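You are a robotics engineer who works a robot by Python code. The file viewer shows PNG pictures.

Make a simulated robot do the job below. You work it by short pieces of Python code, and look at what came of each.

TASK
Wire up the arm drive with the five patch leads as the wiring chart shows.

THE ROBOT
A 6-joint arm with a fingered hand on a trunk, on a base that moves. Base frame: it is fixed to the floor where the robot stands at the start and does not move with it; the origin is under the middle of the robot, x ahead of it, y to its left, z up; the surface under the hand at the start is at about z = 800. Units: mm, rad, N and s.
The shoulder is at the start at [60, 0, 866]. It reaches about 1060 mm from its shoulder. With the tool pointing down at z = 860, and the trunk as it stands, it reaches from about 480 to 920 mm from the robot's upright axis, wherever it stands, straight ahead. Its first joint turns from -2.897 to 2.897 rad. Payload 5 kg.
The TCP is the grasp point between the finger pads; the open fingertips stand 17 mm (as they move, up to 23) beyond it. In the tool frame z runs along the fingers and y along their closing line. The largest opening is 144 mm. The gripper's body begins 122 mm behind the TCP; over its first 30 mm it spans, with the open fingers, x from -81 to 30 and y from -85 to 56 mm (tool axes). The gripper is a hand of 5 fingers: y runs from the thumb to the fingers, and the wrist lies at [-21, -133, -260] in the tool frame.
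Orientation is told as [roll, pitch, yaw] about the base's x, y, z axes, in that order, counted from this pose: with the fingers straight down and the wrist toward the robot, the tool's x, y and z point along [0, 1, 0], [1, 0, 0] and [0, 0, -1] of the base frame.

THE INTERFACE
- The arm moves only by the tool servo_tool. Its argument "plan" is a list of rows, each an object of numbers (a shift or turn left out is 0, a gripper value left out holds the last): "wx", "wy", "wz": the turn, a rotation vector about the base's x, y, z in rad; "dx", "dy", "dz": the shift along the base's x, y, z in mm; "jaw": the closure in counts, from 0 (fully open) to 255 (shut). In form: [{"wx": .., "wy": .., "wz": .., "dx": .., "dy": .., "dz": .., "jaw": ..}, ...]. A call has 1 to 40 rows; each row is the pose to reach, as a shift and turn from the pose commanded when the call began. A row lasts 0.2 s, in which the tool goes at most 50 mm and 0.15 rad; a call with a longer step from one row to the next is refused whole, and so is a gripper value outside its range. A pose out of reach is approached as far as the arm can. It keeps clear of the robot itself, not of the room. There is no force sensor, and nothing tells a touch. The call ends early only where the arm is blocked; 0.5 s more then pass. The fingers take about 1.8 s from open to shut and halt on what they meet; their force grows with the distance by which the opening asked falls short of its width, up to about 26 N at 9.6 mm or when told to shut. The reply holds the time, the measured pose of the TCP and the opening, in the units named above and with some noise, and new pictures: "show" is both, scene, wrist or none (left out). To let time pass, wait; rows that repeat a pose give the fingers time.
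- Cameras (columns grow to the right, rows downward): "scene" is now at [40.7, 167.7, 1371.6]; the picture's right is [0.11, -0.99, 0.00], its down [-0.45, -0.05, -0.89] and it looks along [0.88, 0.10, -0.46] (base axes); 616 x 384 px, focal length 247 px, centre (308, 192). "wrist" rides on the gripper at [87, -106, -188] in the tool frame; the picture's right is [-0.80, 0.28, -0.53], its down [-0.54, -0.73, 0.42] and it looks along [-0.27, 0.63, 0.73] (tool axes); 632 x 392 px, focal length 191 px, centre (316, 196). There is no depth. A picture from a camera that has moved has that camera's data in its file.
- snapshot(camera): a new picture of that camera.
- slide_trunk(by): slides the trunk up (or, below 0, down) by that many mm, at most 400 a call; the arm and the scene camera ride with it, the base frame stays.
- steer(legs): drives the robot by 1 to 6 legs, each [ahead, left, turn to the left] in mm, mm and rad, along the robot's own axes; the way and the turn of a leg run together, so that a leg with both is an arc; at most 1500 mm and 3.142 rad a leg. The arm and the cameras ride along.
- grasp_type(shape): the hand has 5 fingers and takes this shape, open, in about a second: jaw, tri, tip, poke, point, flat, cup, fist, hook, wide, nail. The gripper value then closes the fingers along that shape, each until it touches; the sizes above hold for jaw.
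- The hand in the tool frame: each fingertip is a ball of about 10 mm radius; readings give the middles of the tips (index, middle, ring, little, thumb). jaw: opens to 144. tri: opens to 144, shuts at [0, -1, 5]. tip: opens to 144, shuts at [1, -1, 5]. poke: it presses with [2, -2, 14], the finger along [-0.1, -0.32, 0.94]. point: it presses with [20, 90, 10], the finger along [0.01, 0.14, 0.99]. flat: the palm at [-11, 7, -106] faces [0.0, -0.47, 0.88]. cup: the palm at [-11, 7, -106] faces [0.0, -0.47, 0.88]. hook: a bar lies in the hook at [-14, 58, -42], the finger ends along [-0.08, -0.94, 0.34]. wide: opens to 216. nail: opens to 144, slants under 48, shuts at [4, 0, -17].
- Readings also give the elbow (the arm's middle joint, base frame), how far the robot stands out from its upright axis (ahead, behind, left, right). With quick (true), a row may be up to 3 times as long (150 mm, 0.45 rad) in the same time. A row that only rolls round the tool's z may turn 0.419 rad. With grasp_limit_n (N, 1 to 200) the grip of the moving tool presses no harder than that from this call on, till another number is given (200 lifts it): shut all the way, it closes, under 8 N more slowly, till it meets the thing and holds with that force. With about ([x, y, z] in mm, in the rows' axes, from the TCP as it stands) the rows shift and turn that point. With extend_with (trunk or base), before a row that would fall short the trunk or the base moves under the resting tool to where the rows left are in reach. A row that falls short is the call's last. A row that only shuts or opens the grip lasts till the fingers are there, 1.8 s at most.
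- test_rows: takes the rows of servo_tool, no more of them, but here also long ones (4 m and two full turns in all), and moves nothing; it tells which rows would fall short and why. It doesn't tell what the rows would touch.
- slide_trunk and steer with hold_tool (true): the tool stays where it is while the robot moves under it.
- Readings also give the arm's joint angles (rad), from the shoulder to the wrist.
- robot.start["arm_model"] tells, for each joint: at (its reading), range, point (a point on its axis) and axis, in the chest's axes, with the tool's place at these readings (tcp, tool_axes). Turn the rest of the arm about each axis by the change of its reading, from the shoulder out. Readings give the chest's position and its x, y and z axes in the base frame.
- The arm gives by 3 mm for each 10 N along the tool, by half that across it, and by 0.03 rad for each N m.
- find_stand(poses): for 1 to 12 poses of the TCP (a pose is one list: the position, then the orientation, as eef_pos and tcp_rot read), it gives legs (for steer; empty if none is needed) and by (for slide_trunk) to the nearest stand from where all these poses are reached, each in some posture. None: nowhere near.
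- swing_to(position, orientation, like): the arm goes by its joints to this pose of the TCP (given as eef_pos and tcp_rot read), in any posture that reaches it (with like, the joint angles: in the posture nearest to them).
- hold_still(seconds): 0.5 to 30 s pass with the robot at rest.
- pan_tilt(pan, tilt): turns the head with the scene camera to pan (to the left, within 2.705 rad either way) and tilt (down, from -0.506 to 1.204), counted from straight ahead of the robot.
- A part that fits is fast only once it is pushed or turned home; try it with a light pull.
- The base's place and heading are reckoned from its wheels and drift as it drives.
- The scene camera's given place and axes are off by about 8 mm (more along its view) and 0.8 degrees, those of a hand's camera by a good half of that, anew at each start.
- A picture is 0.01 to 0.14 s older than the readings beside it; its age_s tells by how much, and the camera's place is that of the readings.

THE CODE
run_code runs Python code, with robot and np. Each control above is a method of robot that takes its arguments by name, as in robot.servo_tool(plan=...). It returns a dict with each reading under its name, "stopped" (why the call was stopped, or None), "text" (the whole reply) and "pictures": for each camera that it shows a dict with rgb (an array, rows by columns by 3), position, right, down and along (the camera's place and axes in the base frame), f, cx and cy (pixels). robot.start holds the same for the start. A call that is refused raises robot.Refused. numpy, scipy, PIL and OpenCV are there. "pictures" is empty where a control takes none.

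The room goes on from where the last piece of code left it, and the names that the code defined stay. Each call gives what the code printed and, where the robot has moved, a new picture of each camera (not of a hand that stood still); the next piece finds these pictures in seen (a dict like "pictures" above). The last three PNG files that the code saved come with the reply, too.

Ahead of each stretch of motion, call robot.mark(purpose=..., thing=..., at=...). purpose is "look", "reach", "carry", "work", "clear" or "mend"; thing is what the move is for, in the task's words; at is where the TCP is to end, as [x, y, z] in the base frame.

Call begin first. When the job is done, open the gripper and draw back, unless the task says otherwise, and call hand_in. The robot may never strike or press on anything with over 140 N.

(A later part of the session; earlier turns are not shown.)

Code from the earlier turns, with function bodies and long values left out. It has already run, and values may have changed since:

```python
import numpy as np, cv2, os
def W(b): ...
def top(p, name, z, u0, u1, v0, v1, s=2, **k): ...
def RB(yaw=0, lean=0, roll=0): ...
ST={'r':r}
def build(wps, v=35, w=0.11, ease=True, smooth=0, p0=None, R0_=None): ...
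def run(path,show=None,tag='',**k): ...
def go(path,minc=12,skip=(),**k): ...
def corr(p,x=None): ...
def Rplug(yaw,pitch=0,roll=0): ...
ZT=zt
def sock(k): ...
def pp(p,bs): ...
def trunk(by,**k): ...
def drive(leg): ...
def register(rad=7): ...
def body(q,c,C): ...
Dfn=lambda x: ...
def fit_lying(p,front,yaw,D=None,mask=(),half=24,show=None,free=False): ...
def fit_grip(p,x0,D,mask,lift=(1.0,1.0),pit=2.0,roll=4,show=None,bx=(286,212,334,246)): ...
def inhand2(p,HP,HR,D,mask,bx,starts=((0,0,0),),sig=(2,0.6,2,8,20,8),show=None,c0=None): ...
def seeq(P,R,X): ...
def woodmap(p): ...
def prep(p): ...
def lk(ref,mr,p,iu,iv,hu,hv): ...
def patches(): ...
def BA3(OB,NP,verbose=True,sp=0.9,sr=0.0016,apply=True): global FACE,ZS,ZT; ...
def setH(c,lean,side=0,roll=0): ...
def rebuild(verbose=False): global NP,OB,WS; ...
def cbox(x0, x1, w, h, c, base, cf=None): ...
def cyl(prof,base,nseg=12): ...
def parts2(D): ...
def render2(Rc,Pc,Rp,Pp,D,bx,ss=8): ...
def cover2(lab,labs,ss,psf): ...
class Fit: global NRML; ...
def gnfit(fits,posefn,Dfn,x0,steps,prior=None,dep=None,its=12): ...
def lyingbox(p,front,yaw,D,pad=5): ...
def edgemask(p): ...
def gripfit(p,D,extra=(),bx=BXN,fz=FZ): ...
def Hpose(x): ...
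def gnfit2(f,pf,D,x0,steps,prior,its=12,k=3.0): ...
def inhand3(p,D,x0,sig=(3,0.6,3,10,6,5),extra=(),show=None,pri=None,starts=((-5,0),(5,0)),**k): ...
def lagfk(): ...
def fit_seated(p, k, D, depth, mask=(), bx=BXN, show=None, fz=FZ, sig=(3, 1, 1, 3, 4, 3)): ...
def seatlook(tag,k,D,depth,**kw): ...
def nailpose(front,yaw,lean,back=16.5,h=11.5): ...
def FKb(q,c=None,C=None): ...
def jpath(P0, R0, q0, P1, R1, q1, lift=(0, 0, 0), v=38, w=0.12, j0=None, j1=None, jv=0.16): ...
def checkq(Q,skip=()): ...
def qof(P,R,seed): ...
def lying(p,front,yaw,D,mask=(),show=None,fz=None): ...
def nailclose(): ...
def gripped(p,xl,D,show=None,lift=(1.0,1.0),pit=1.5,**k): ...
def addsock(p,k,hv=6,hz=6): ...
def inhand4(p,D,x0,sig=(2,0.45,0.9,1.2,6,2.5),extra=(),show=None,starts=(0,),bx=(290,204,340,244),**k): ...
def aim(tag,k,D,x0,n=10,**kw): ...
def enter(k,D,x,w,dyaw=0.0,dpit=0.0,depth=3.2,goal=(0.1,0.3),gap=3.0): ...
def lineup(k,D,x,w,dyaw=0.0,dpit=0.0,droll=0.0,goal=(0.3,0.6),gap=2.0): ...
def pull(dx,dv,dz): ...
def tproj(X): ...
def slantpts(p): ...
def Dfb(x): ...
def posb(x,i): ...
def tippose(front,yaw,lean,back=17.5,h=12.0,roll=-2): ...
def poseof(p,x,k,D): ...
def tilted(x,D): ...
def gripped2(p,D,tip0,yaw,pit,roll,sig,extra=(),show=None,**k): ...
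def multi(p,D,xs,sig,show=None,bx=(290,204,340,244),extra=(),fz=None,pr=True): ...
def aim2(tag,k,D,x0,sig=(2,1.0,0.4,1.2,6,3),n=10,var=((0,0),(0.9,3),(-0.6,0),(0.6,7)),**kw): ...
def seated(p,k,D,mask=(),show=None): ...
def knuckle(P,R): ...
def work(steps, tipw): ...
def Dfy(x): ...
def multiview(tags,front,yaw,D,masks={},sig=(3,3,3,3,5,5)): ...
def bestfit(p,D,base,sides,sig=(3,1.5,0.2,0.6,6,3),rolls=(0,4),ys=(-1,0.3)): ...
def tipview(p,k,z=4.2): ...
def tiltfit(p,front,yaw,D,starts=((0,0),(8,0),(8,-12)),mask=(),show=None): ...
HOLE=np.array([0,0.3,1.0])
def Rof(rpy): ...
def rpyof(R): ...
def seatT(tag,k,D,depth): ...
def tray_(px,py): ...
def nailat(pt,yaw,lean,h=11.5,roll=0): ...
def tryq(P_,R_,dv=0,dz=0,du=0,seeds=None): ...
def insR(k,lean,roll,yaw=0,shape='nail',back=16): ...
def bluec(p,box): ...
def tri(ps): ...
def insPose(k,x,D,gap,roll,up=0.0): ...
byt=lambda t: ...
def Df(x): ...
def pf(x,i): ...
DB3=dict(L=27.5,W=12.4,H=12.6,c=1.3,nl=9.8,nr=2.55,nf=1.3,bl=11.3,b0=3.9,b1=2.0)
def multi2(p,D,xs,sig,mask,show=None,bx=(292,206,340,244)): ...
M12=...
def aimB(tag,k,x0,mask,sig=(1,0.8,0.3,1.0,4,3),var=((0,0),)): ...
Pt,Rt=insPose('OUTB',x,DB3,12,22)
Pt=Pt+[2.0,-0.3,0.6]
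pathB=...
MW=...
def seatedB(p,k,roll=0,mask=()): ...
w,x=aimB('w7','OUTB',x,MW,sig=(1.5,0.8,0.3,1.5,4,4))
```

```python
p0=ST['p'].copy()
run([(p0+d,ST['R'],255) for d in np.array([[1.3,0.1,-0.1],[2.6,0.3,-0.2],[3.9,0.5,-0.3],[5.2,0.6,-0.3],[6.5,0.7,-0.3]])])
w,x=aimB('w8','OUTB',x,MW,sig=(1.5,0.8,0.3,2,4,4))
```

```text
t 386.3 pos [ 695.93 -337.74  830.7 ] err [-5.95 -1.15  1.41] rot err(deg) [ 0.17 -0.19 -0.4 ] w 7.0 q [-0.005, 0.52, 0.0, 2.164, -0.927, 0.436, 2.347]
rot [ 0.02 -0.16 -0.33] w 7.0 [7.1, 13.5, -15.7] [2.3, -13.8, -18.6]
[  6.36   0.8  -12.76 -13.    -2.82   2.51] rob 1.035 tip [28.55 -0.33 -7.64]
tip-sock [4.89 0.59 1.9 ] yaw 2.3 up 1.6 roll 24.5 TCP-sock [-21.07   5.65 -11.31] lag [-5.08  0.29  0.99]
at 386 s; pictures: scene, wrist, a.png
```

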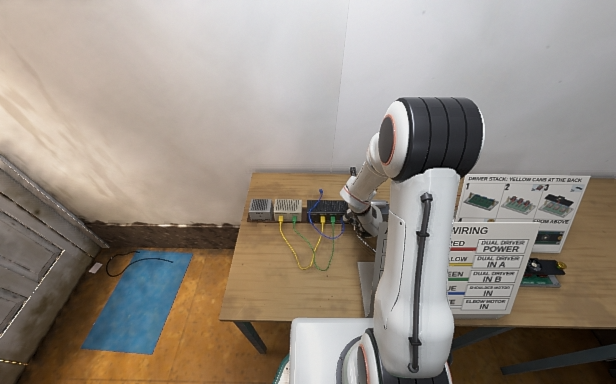

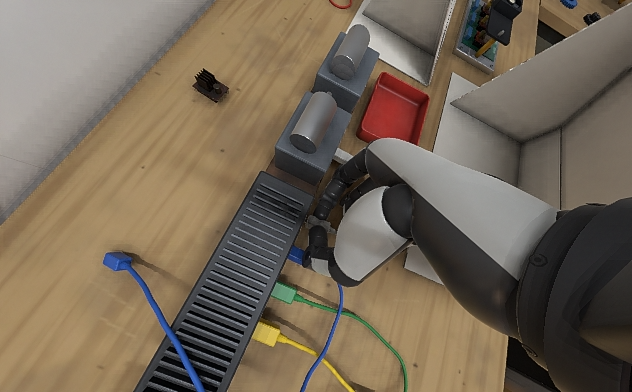

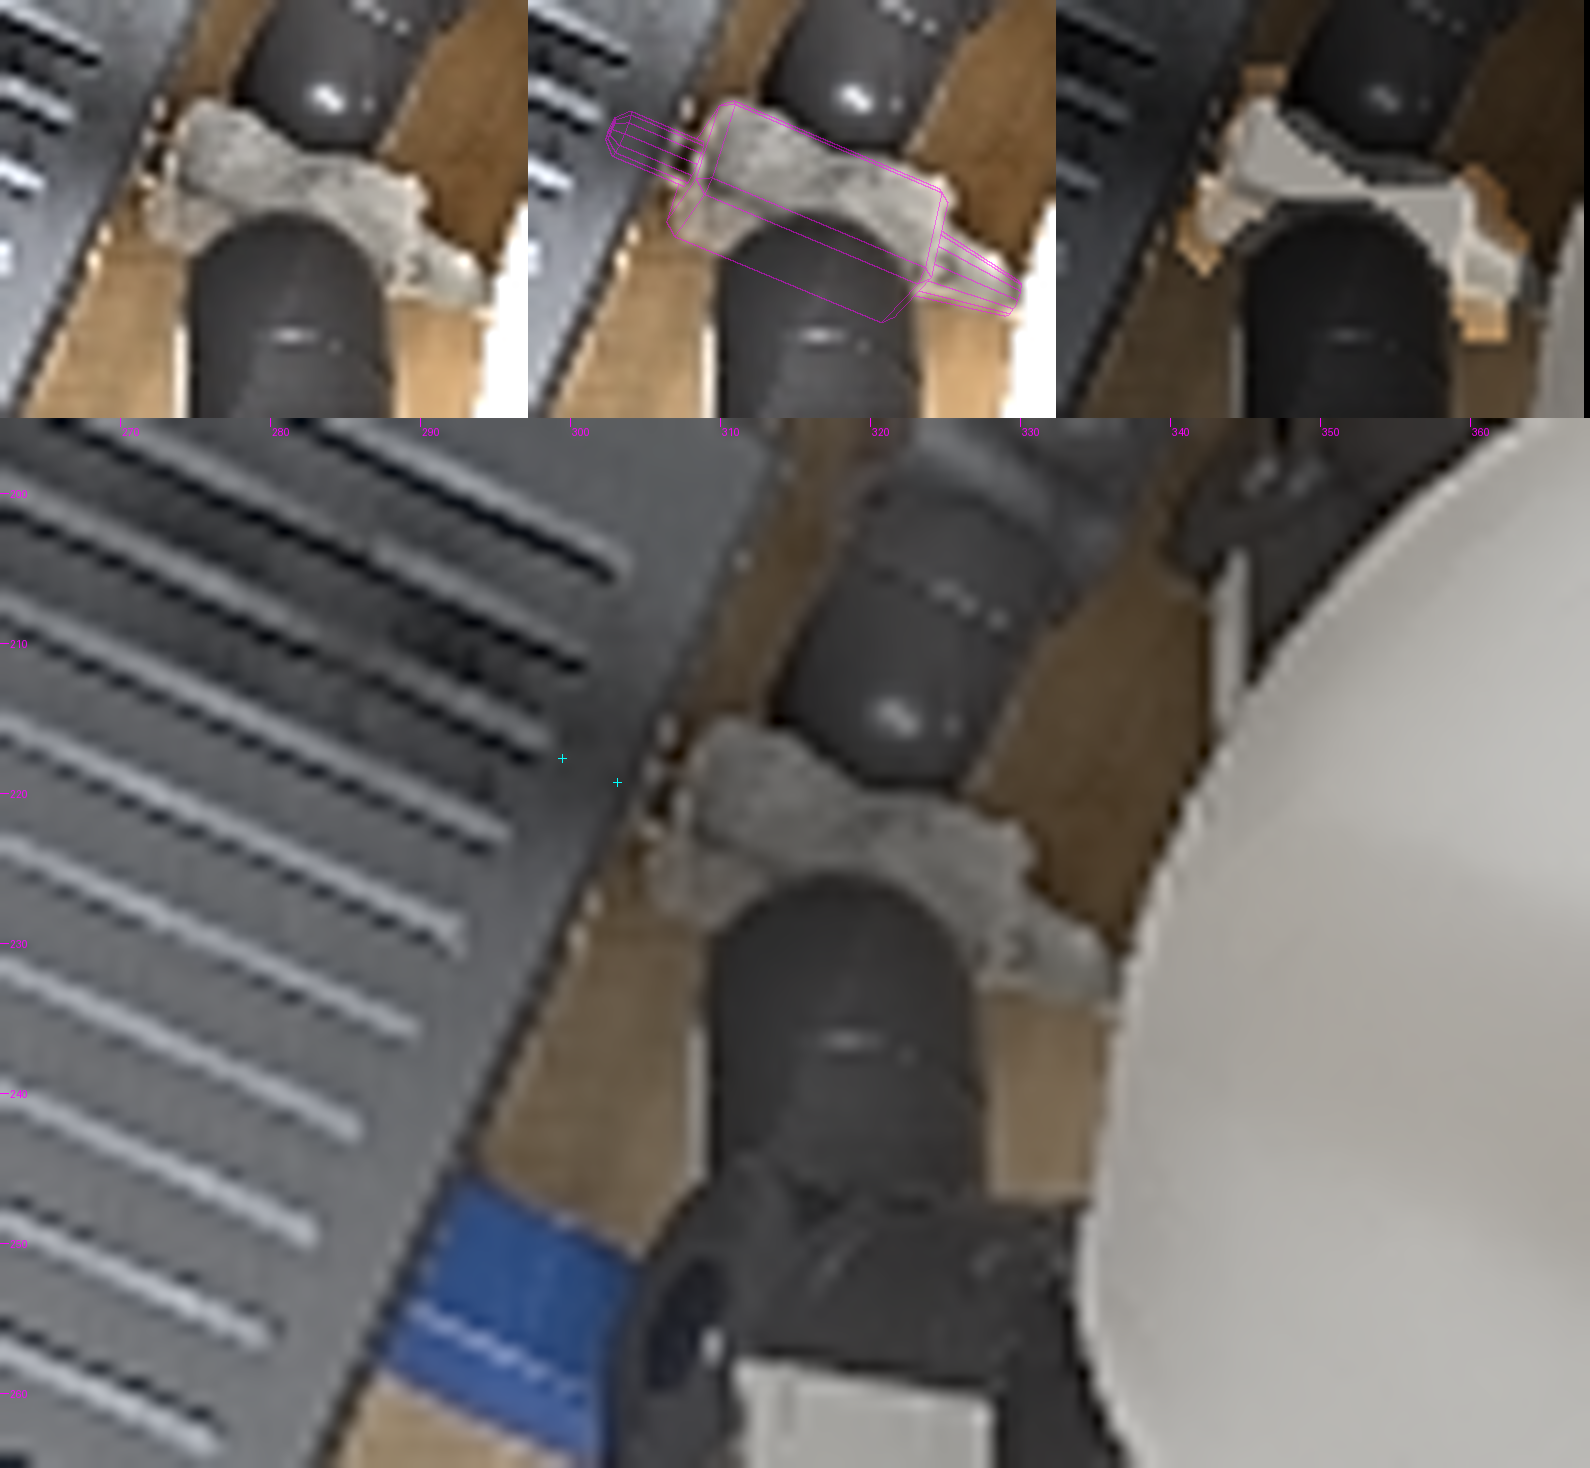

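```python
p0=ST['p'].copy()
run([(p0+d,ST['R'],255) for d in np.array([[1.3,0.2,-0.3],[2.6,0.3,-0.5],[3.9,0.3,-0.6]])])
w,x=aimB('w9','OUTB',x,MW,sig=(1.5,0.8,0.3,2,4,4))
```

```text
t 387.3 pos [ 699.12 -335.69  829.9 ] err [-6.66  0.6   1.21] rot err(deg) [-0.17 -0.14 -0.2 ] w 7.6 q [-0.009, 0.527, 0.0, 2.155, -0.929, 0.44, 2.344]
rot [-0.09 -0.17 -0.13] w 7.6 [5.1, 12.6, -17.3] [5.9, -14.5, -18.3]
[  5.23   1.09 -12.9  -13.55   1.72   2.65] rob 1.161 tip [27.38  1.77 -7.55]
tip-sock [ 6.45 -0.05  0.04] yaw -1.5 up -0.6 roll 24.6 TCP-sock [-18.4    6.71 -12.07] lag [-6.31  1.06  0.87]
at 387 s; pictures: scene, wrist, a.png
```

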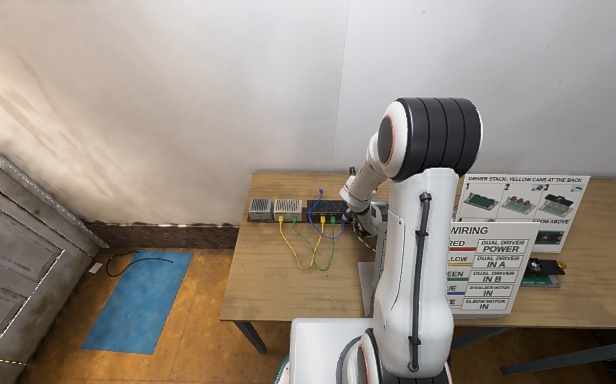

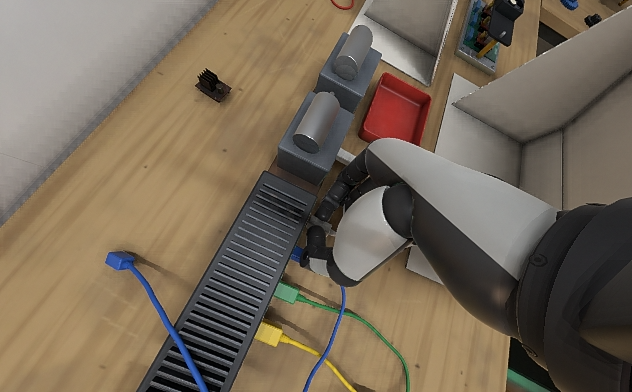

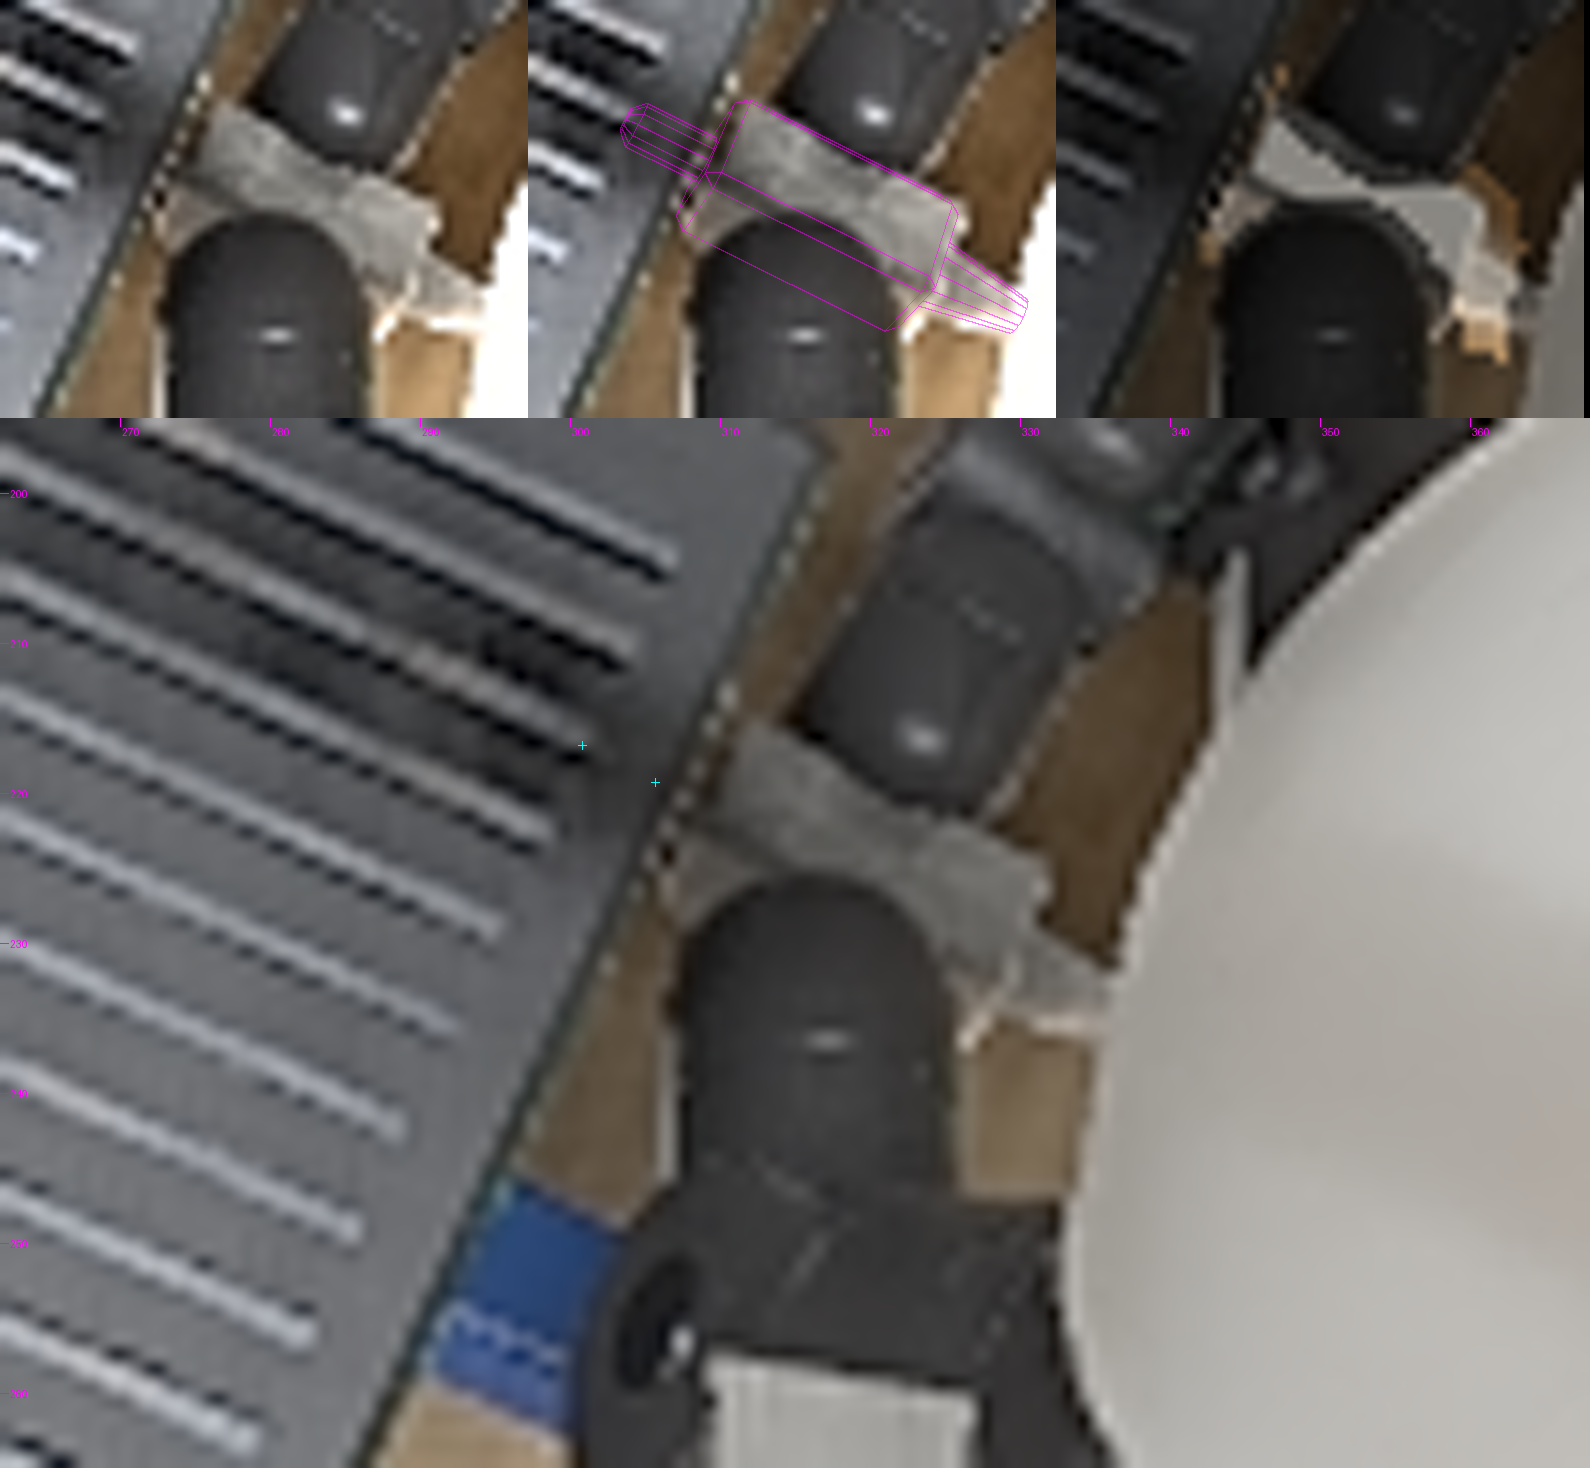

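```python
robot.mark(purpose='mend',thing='white lead plug in DUAL DRIVER OUT B, grip anew',at=W(ST['p']+[-9,0,-3]).tolist())
p0=ST['p'].copy();R_=ST['R'];dn=np.array([0,np.sin(np.radians(22)),-np.cos(np.radians(22))]);rt=np.array([0,-np.cos(np.radians(22)),-np.sin(np.radians(22))])
p1=p0+[-4.6,0,0.3];p2=p1+[-5.0,0,0]+dn*3.0+rt*1.5
run([(p0+[-2.4,0,0.2],R_,255),(p1,R_,255),(p1,R_,220),((p1+p2)/2,R_,220),(p2,R_,220)])
w,x=aimB('w10','OUTB',np.array([11.0,-0.5,-14.5,-13.5,0,2]),[[(316,212),(320,217),(326,218),(331,216),(338,205),(318,195)],[(303,250),(305,235),(308,231.5),(312,229),(317,228.5),(322,230),(326,235),(327,240),(328,250)],M12[2]],sig=(3,1.5,1,2.5,4,4))
```

```text
t 389.7 pos [ 693.67 -335.47  826.4 ] err [-2.51  1.08  0.75] rot err(deg) [-0.06 -0.14 -0.03] w 21.0 q [-0.007, 0.525, 0.0, 2.171, -0.949, 0.428, 2.372]
rot [-0.04 -0.09 -0.03] w 21.0 [4.2, 20.6, -16.7] [2.9, -21.4, -18.3]
[  9.68  -0.02 -14.7  -13.58   1.95  -1.19] rob 0.838 tip [31.83  0.76 -9.35]
tip-sock [ 5.45 -0.61 -0.68] yaw -1.6 up -0.8 roll 20.7 TCP-sock [-23.34   6.2  -15.7 ] lag [-1.64  0.82  0.32]
at 390 s; pictures: scene, wrist, a.png
```

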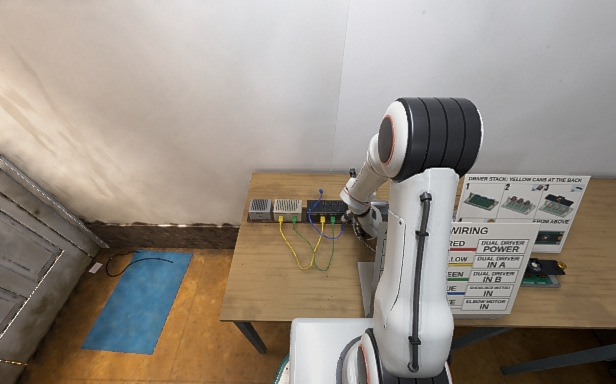

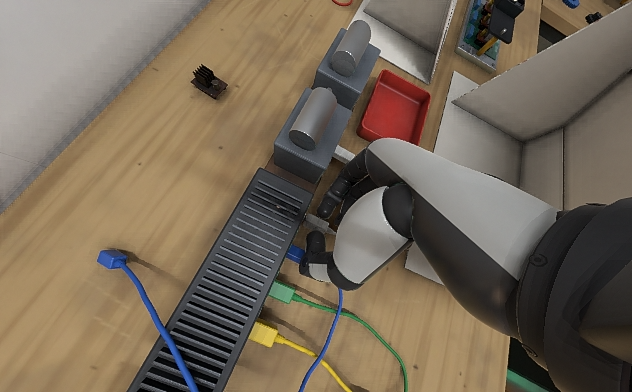

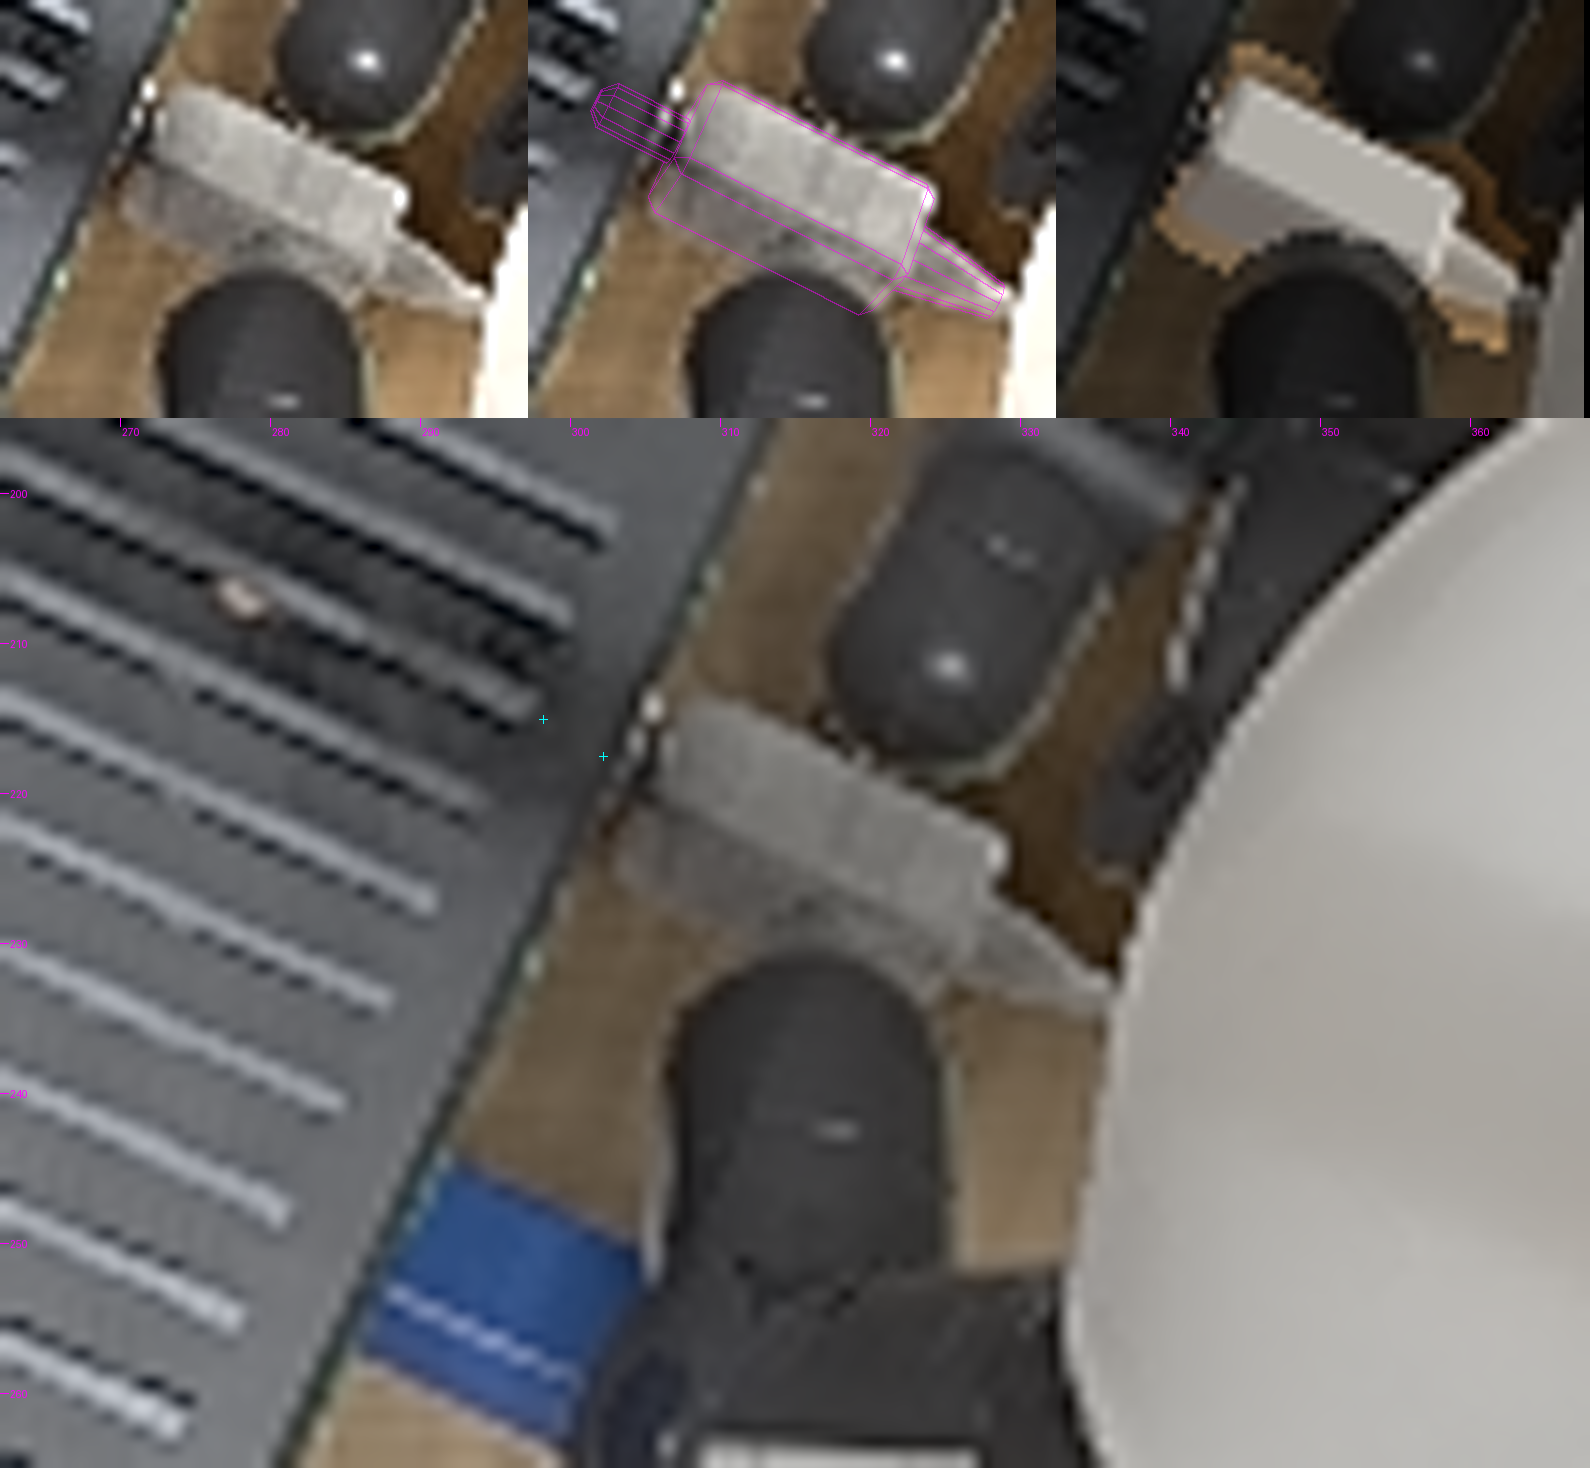

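```python
p=ST['p'].copy();run([(p,ST['R'],255)],grasp_limit_n=8);run([(p,ST['R'],255)]*2,grasp_limit_n=200)
robot.mark(purpose='work',thing='white lead plug into DUAL DRIVER OUT B',at=W(ST['p']+[5,0,0]).tolist())
run([(p+d,ST['R'],255) for d in np.array([[1.4,0,0],[2.8,0,0],[4.2,0,0],[5.6,0,0],[7.0,0,0]])])
MW2=[[(313.2,215.3),(316,217.6),(321,220.4),(326,221),(329,219),(338,205),(318,195)],[(305.5,250),(306.5,232),(308.7,228.3),(312.5,225.7),(317,225),(322.5,226.3),(326.3,231.5),(327.5,238),(328.5,250)],M12[2]]
w,x=aimB('w11','OUTB',np.array([8.8,-0.3,-16.2,-13.5,0,0]),MW2,sig=(2,1,0.4,1.5,4,4))
```

```text
t 391.2 pos [ 693.53 -335.47  826.3 ] err [-2.65  1.08  0.65] rot err(deg) [-0.06 -0.14 -0.03] w 9.3 q [-0.007, 0.527, 0.0, 2.171, -0.949, 0.428, 2.372]
t 392.0 pos [ 693.6  -335.55  826.2 ] err [-2.58  1.01  0.55] rot err(deg) [-0.06 -0.14 -0.03] w 7.8 q [-0.007, 0.527, 0.0, 2.171, -0.949, 0.428, 2.372]
t 393.3 pos [ 694.45 -336.68  824.7 ] err [-8.73 -0.12 -0.95] rot err(deg) [ 0.    0.02 -0.25] w 7.7 q [-0.007, 0.536, 0.0, 2.161, -0.944, 0.431, 2.367]
rot [-0.04 -0.   -0.25] w 7.7 [5.2, 13.1, -16.0] [2.2, -14.4, -18.6]
[  8.46   0.11 -16.26 -12.03  -5.66   5.13] rob 0.776 tip [ 30.65  -2.13 -11.53]
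tip-sock [5.23 0.59 0.8 ] yaw 4.6 up 3.4 roll 26.8 TCP-sock [-21.91   5.53 -16.98] lag [-7.21  0.13 -0.99]
at 393 s; pictures: scene, wrist, a.png
```

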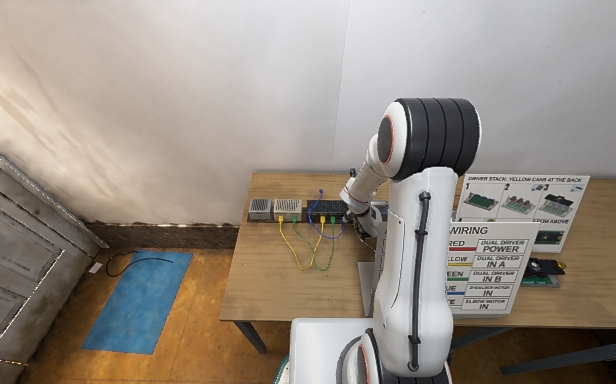

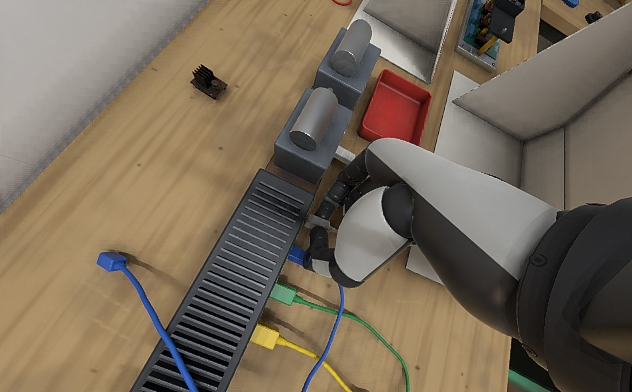

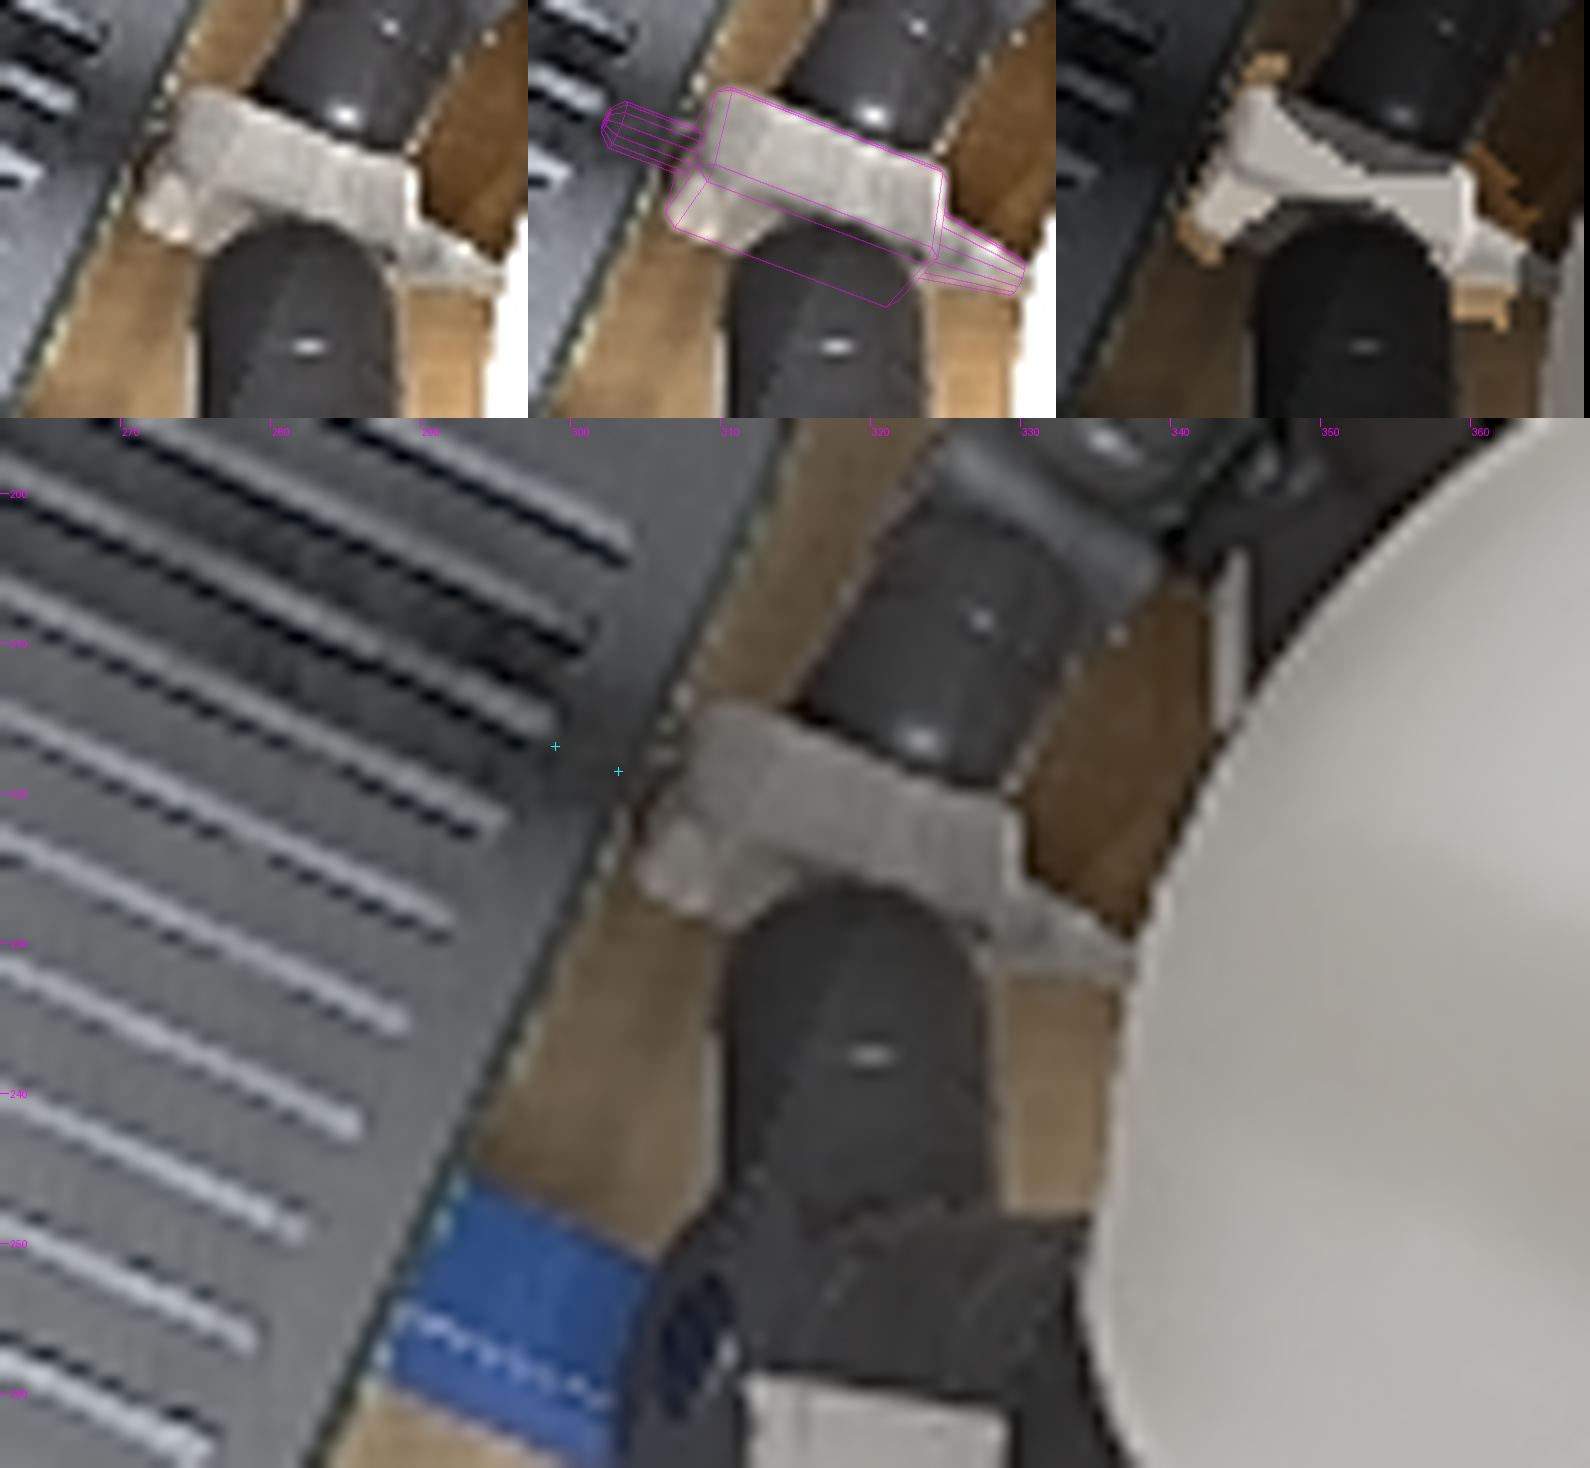

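```python
p=ST['p'].copy()
run([(p+d,ST['R'],255) for d in np.array([[0.3,0.8,0.6],[0.8,1.5,1.1],[1.6,2.0,1.4],[2.4,2.0,1.4]])])
w,x=aimB('w12','OUTB',x,MW2,sig=(2,1,0.4,1.5,4,4))
```

```text
t 394.3 pos [ 698.83 -336.25  825.  ] err [-6.75 -1.7  -2.05] rot err(deg) [ 0.06 -0.09 -0.47] w 7.3 q [-0.009, 0.536, 0.0, 2.152, -0.927, 0.438, 2.351]
rot [ 0.06  0.   -0.39] w 7.3 [5.2, 13.1, -16.0] [2.6, -14.2, -19.1]
[  8.44   0.88 -16.22  -9.12  -5.2    3.9 ] rob 1.127 tip [ 30.86  -1.18 -12.63]
tip-sock [8.44 0.15 2.51] yaw 3.0 up 5.9 roll 25.5 TCP-sock [-18.63   6.48 -15.93] lag [-6.34 -0.91 -1.35]
at 394 s; pictures: scene, wrist, a.png
```

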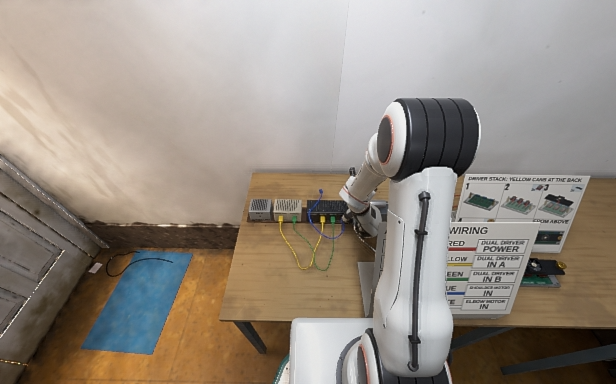

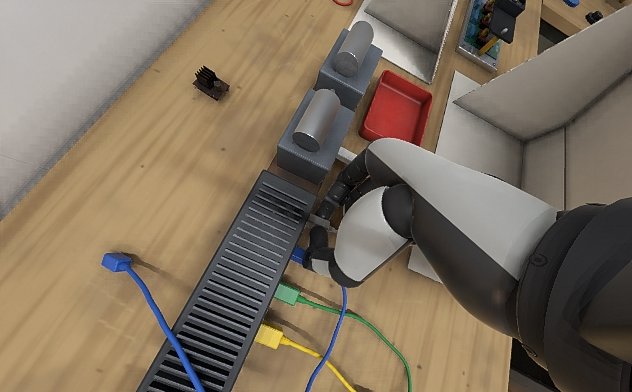

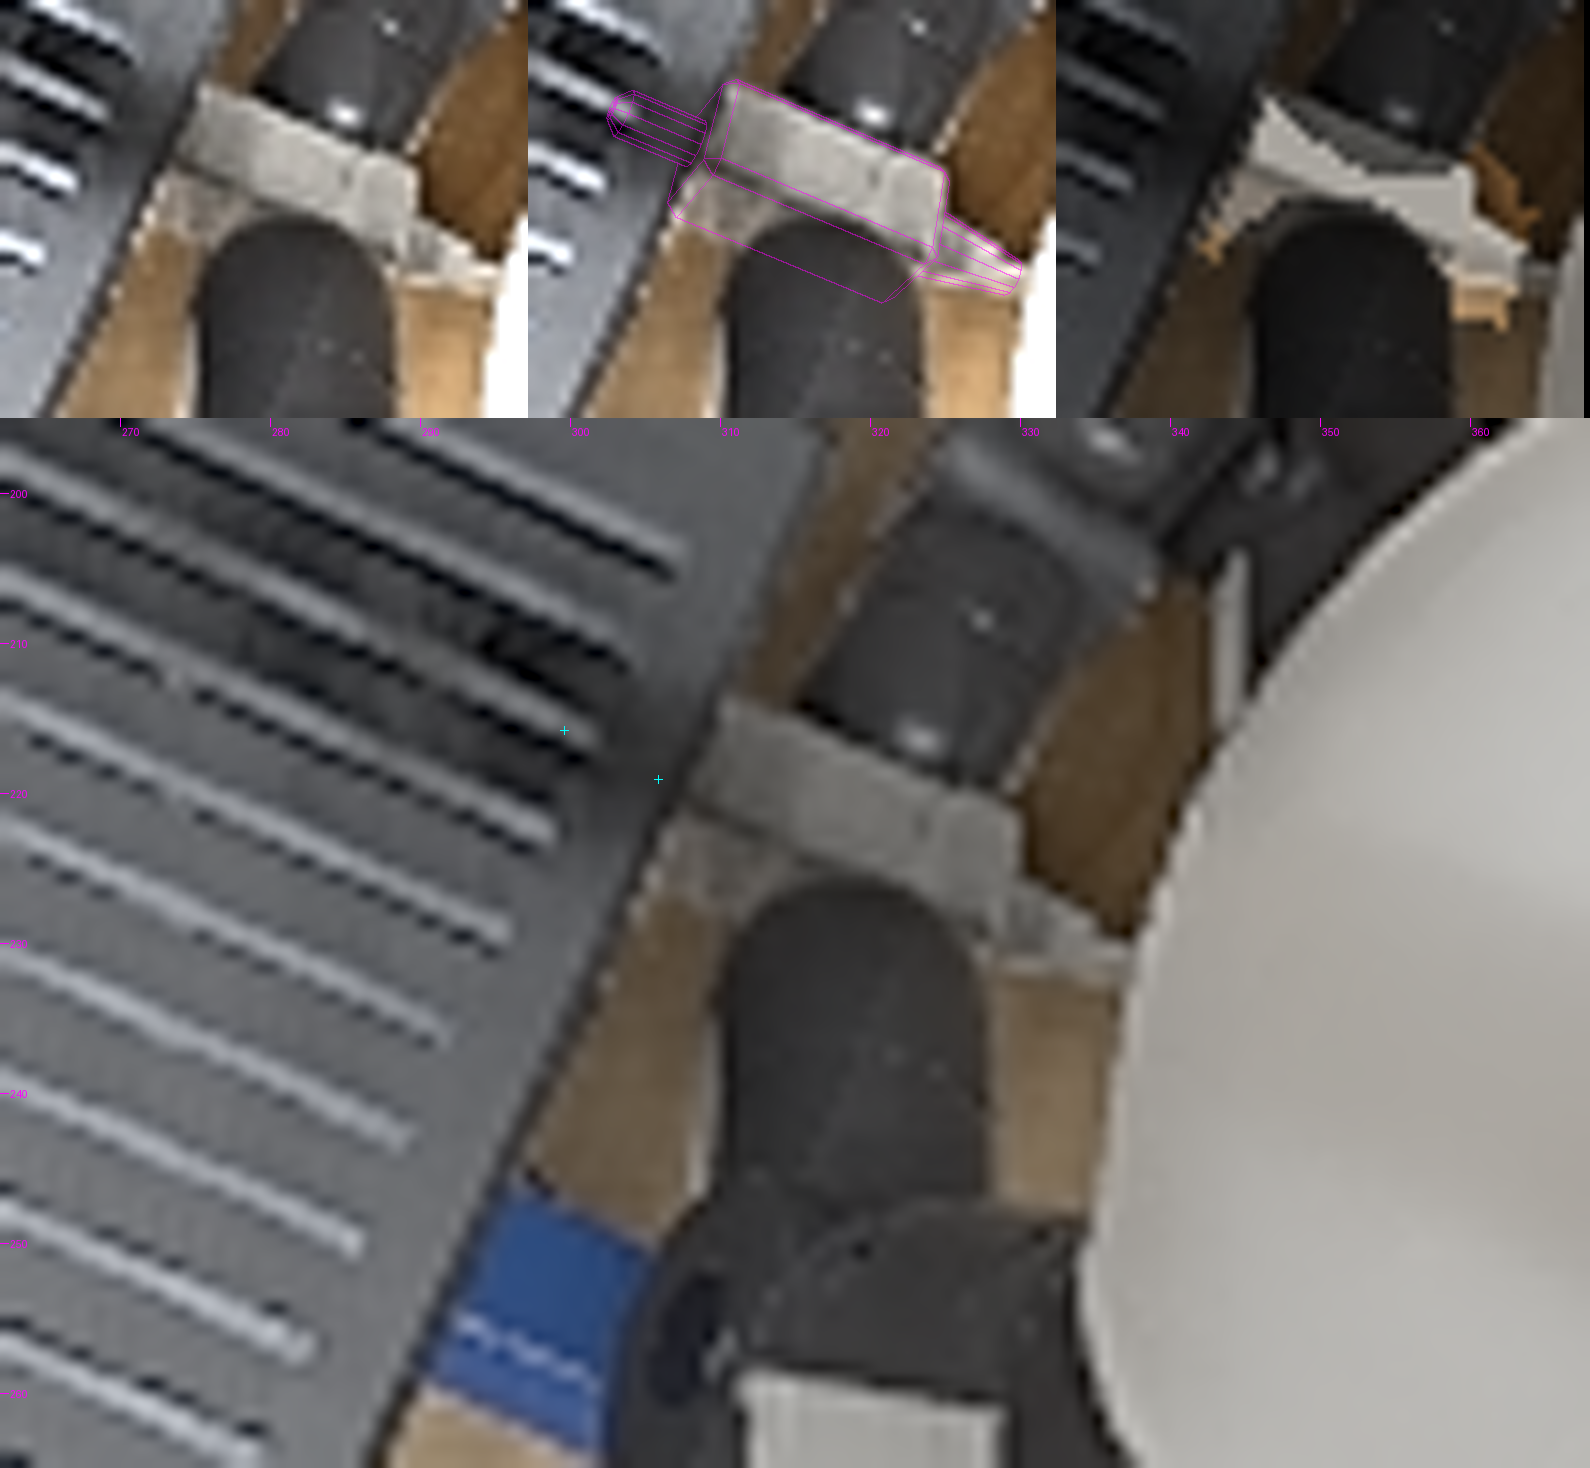

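```python
p=ST['p'].copy()
run([(p+d,ST['R'],255) for d in np.array([[1.2,0.3,0.3],[2.4,0.4,0.4],[3.5,0.4,0.4]])])
w,x=aimB('w13','OUTB',np.array([8.3,0.8,-16.2,-12,-3,3]),MW2,sig=(1,1,0.4,1.0,4,4))
```

```text
t 395.2 pos [ 699.68 -335.26  825.9 ] err [-9.4  -1.11 -1.55] rot err(deg) [ 0.    0.02 -0.71] w 7.2 q [-0.01, 0.539, 0.0, 2.147, -0.923, 0.443, 2.347]
rot [ 0.02  0.09 -0.54] w 7.2 [5.2, 13.1, -16.0] [2.6, -14.2, -19.1]
[  8.47   1.13 -16.2  -12.14  -2.56   1.18] rob 1.004 tip [ 30.74   0.11 -11.41]
tip-sock [9.3  0.15 0.78] yaw 1.5 up 2.0 roll 23.1 TCP-sock [-17.95   7.29 -16.02] lag [-9.15 -0.49 -1.81]
at 395 s; pictures: scene, wrist, a.png
```

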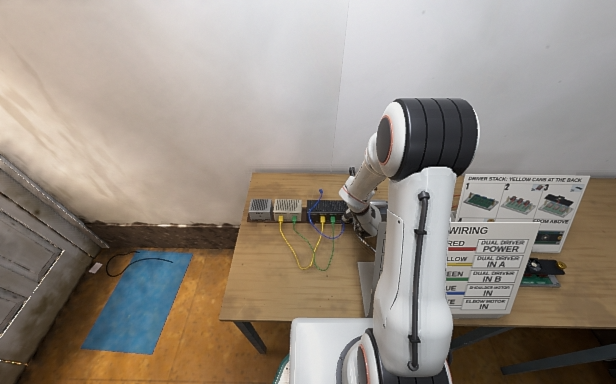

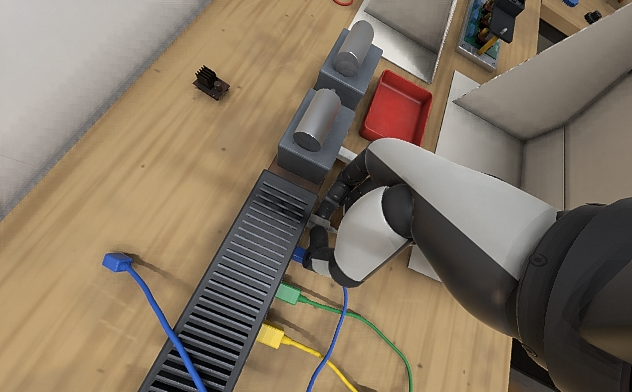

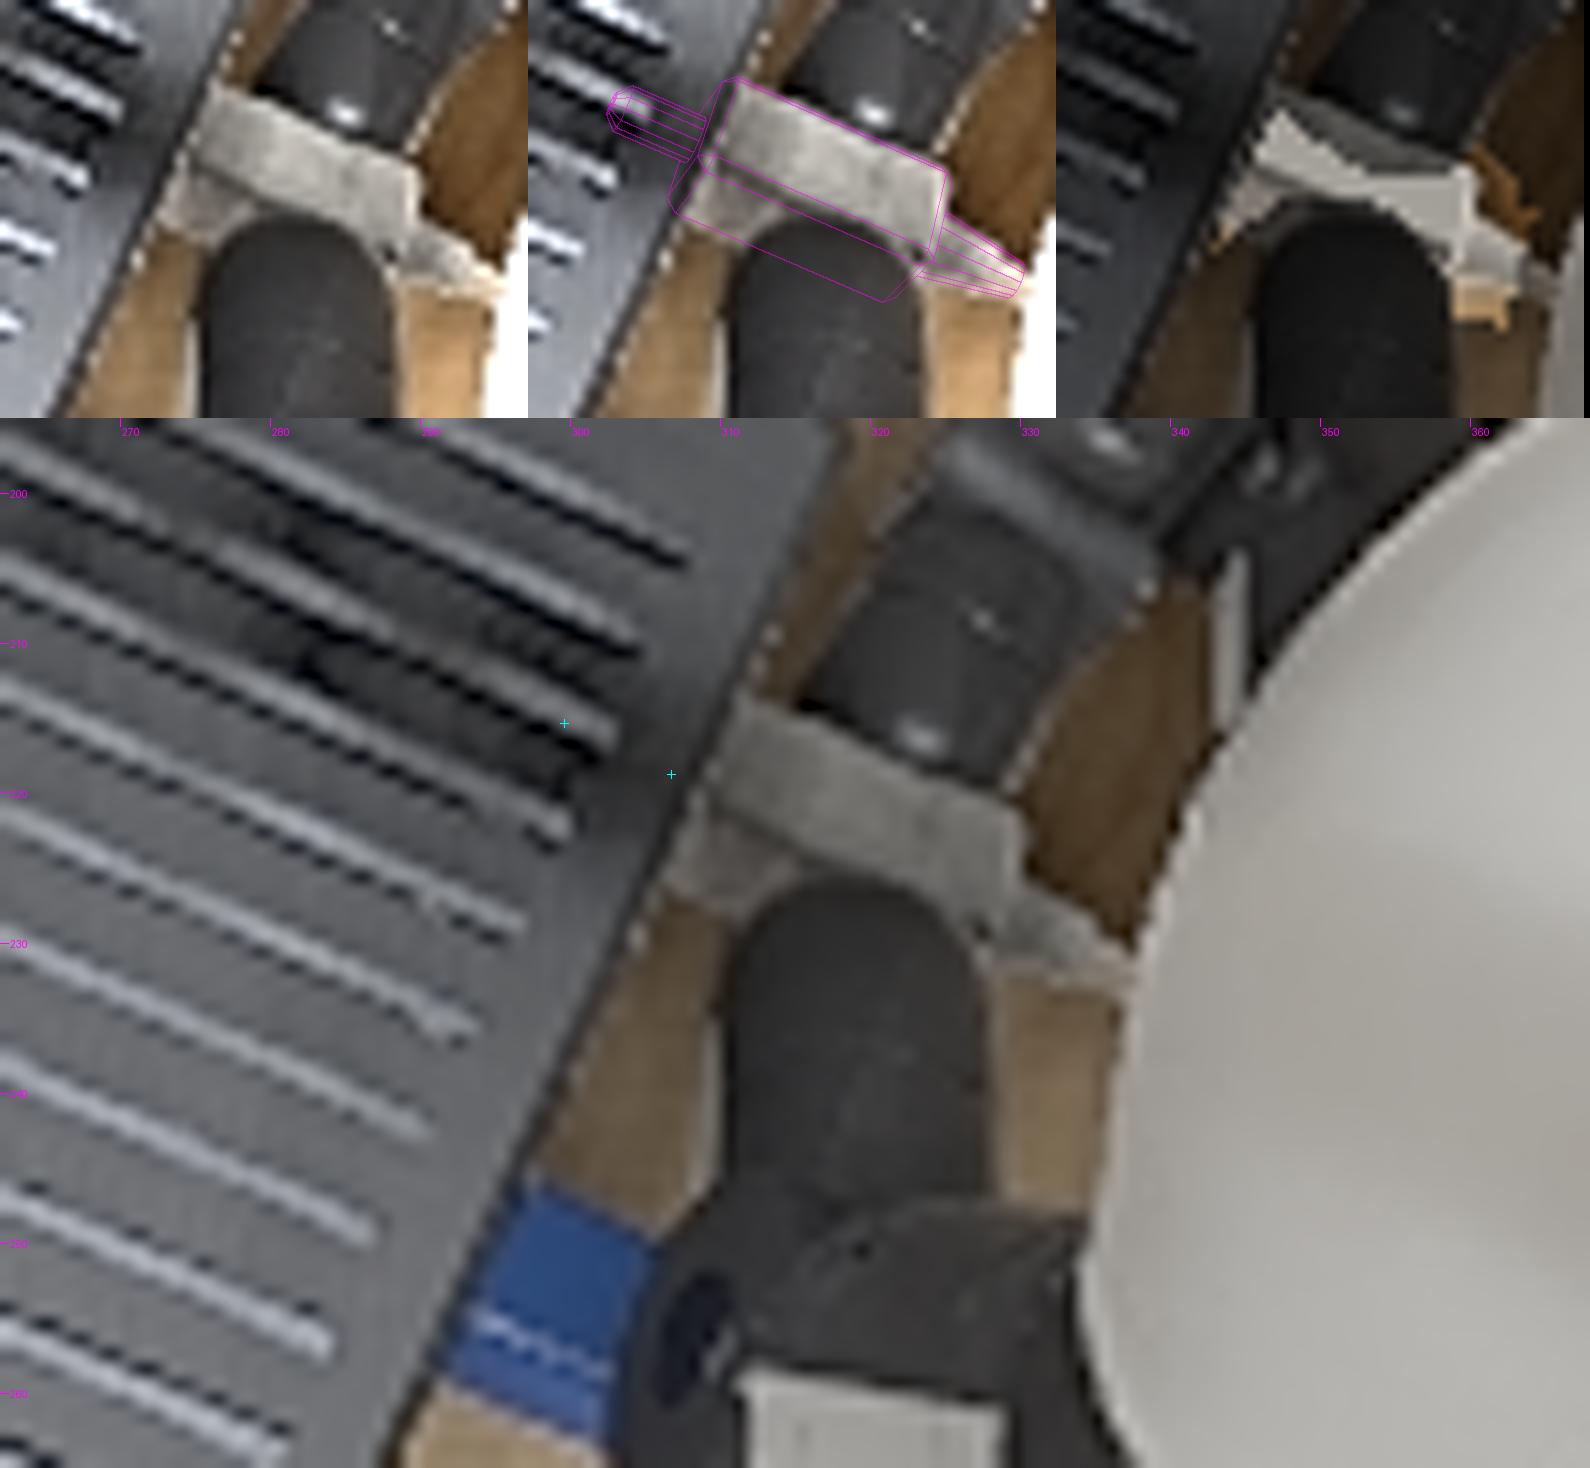

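```python
pull(-(7.5+3.6),-1.8,-0.6)
w,x=aimB('w14','OUTB',x,MW2,sig=(1.5,1,0.4,1.0,4,4))
top(w,'b.png',ZT+10,780,1000,-100,-320,s=5)
```

```text
t 396.2 pos [ 697.21 -335.05  826.6 ] err [-0.77  0.9  -0.25] rot err(deg) [ 0.17 -0.09 -0.07] w 7.1 q [-0.009, 0.529, 0.0, 2.162, -0.939, 0.431, 2.361]
rot [ 0.05 -0.13 -0.08] w 7.1 [5.2, 13.1, -16.0] [4.1, -15.1, -19.5]
[  8.4    0.7  -15.97 -11.15  -1.02   3.82] rob 0.986 tip [ 30.77   0.29 -11.56]
tip-sock [7.47 0.05 1.58] yaw 0.1 up 2.6 roll 25.8 TCP-sock [-19.76   7.2  -15.4 ] lag [ 0.14  1.22 -0.6 ]
at 396 s; pictures: scene, wrist, a.png, b.png
```

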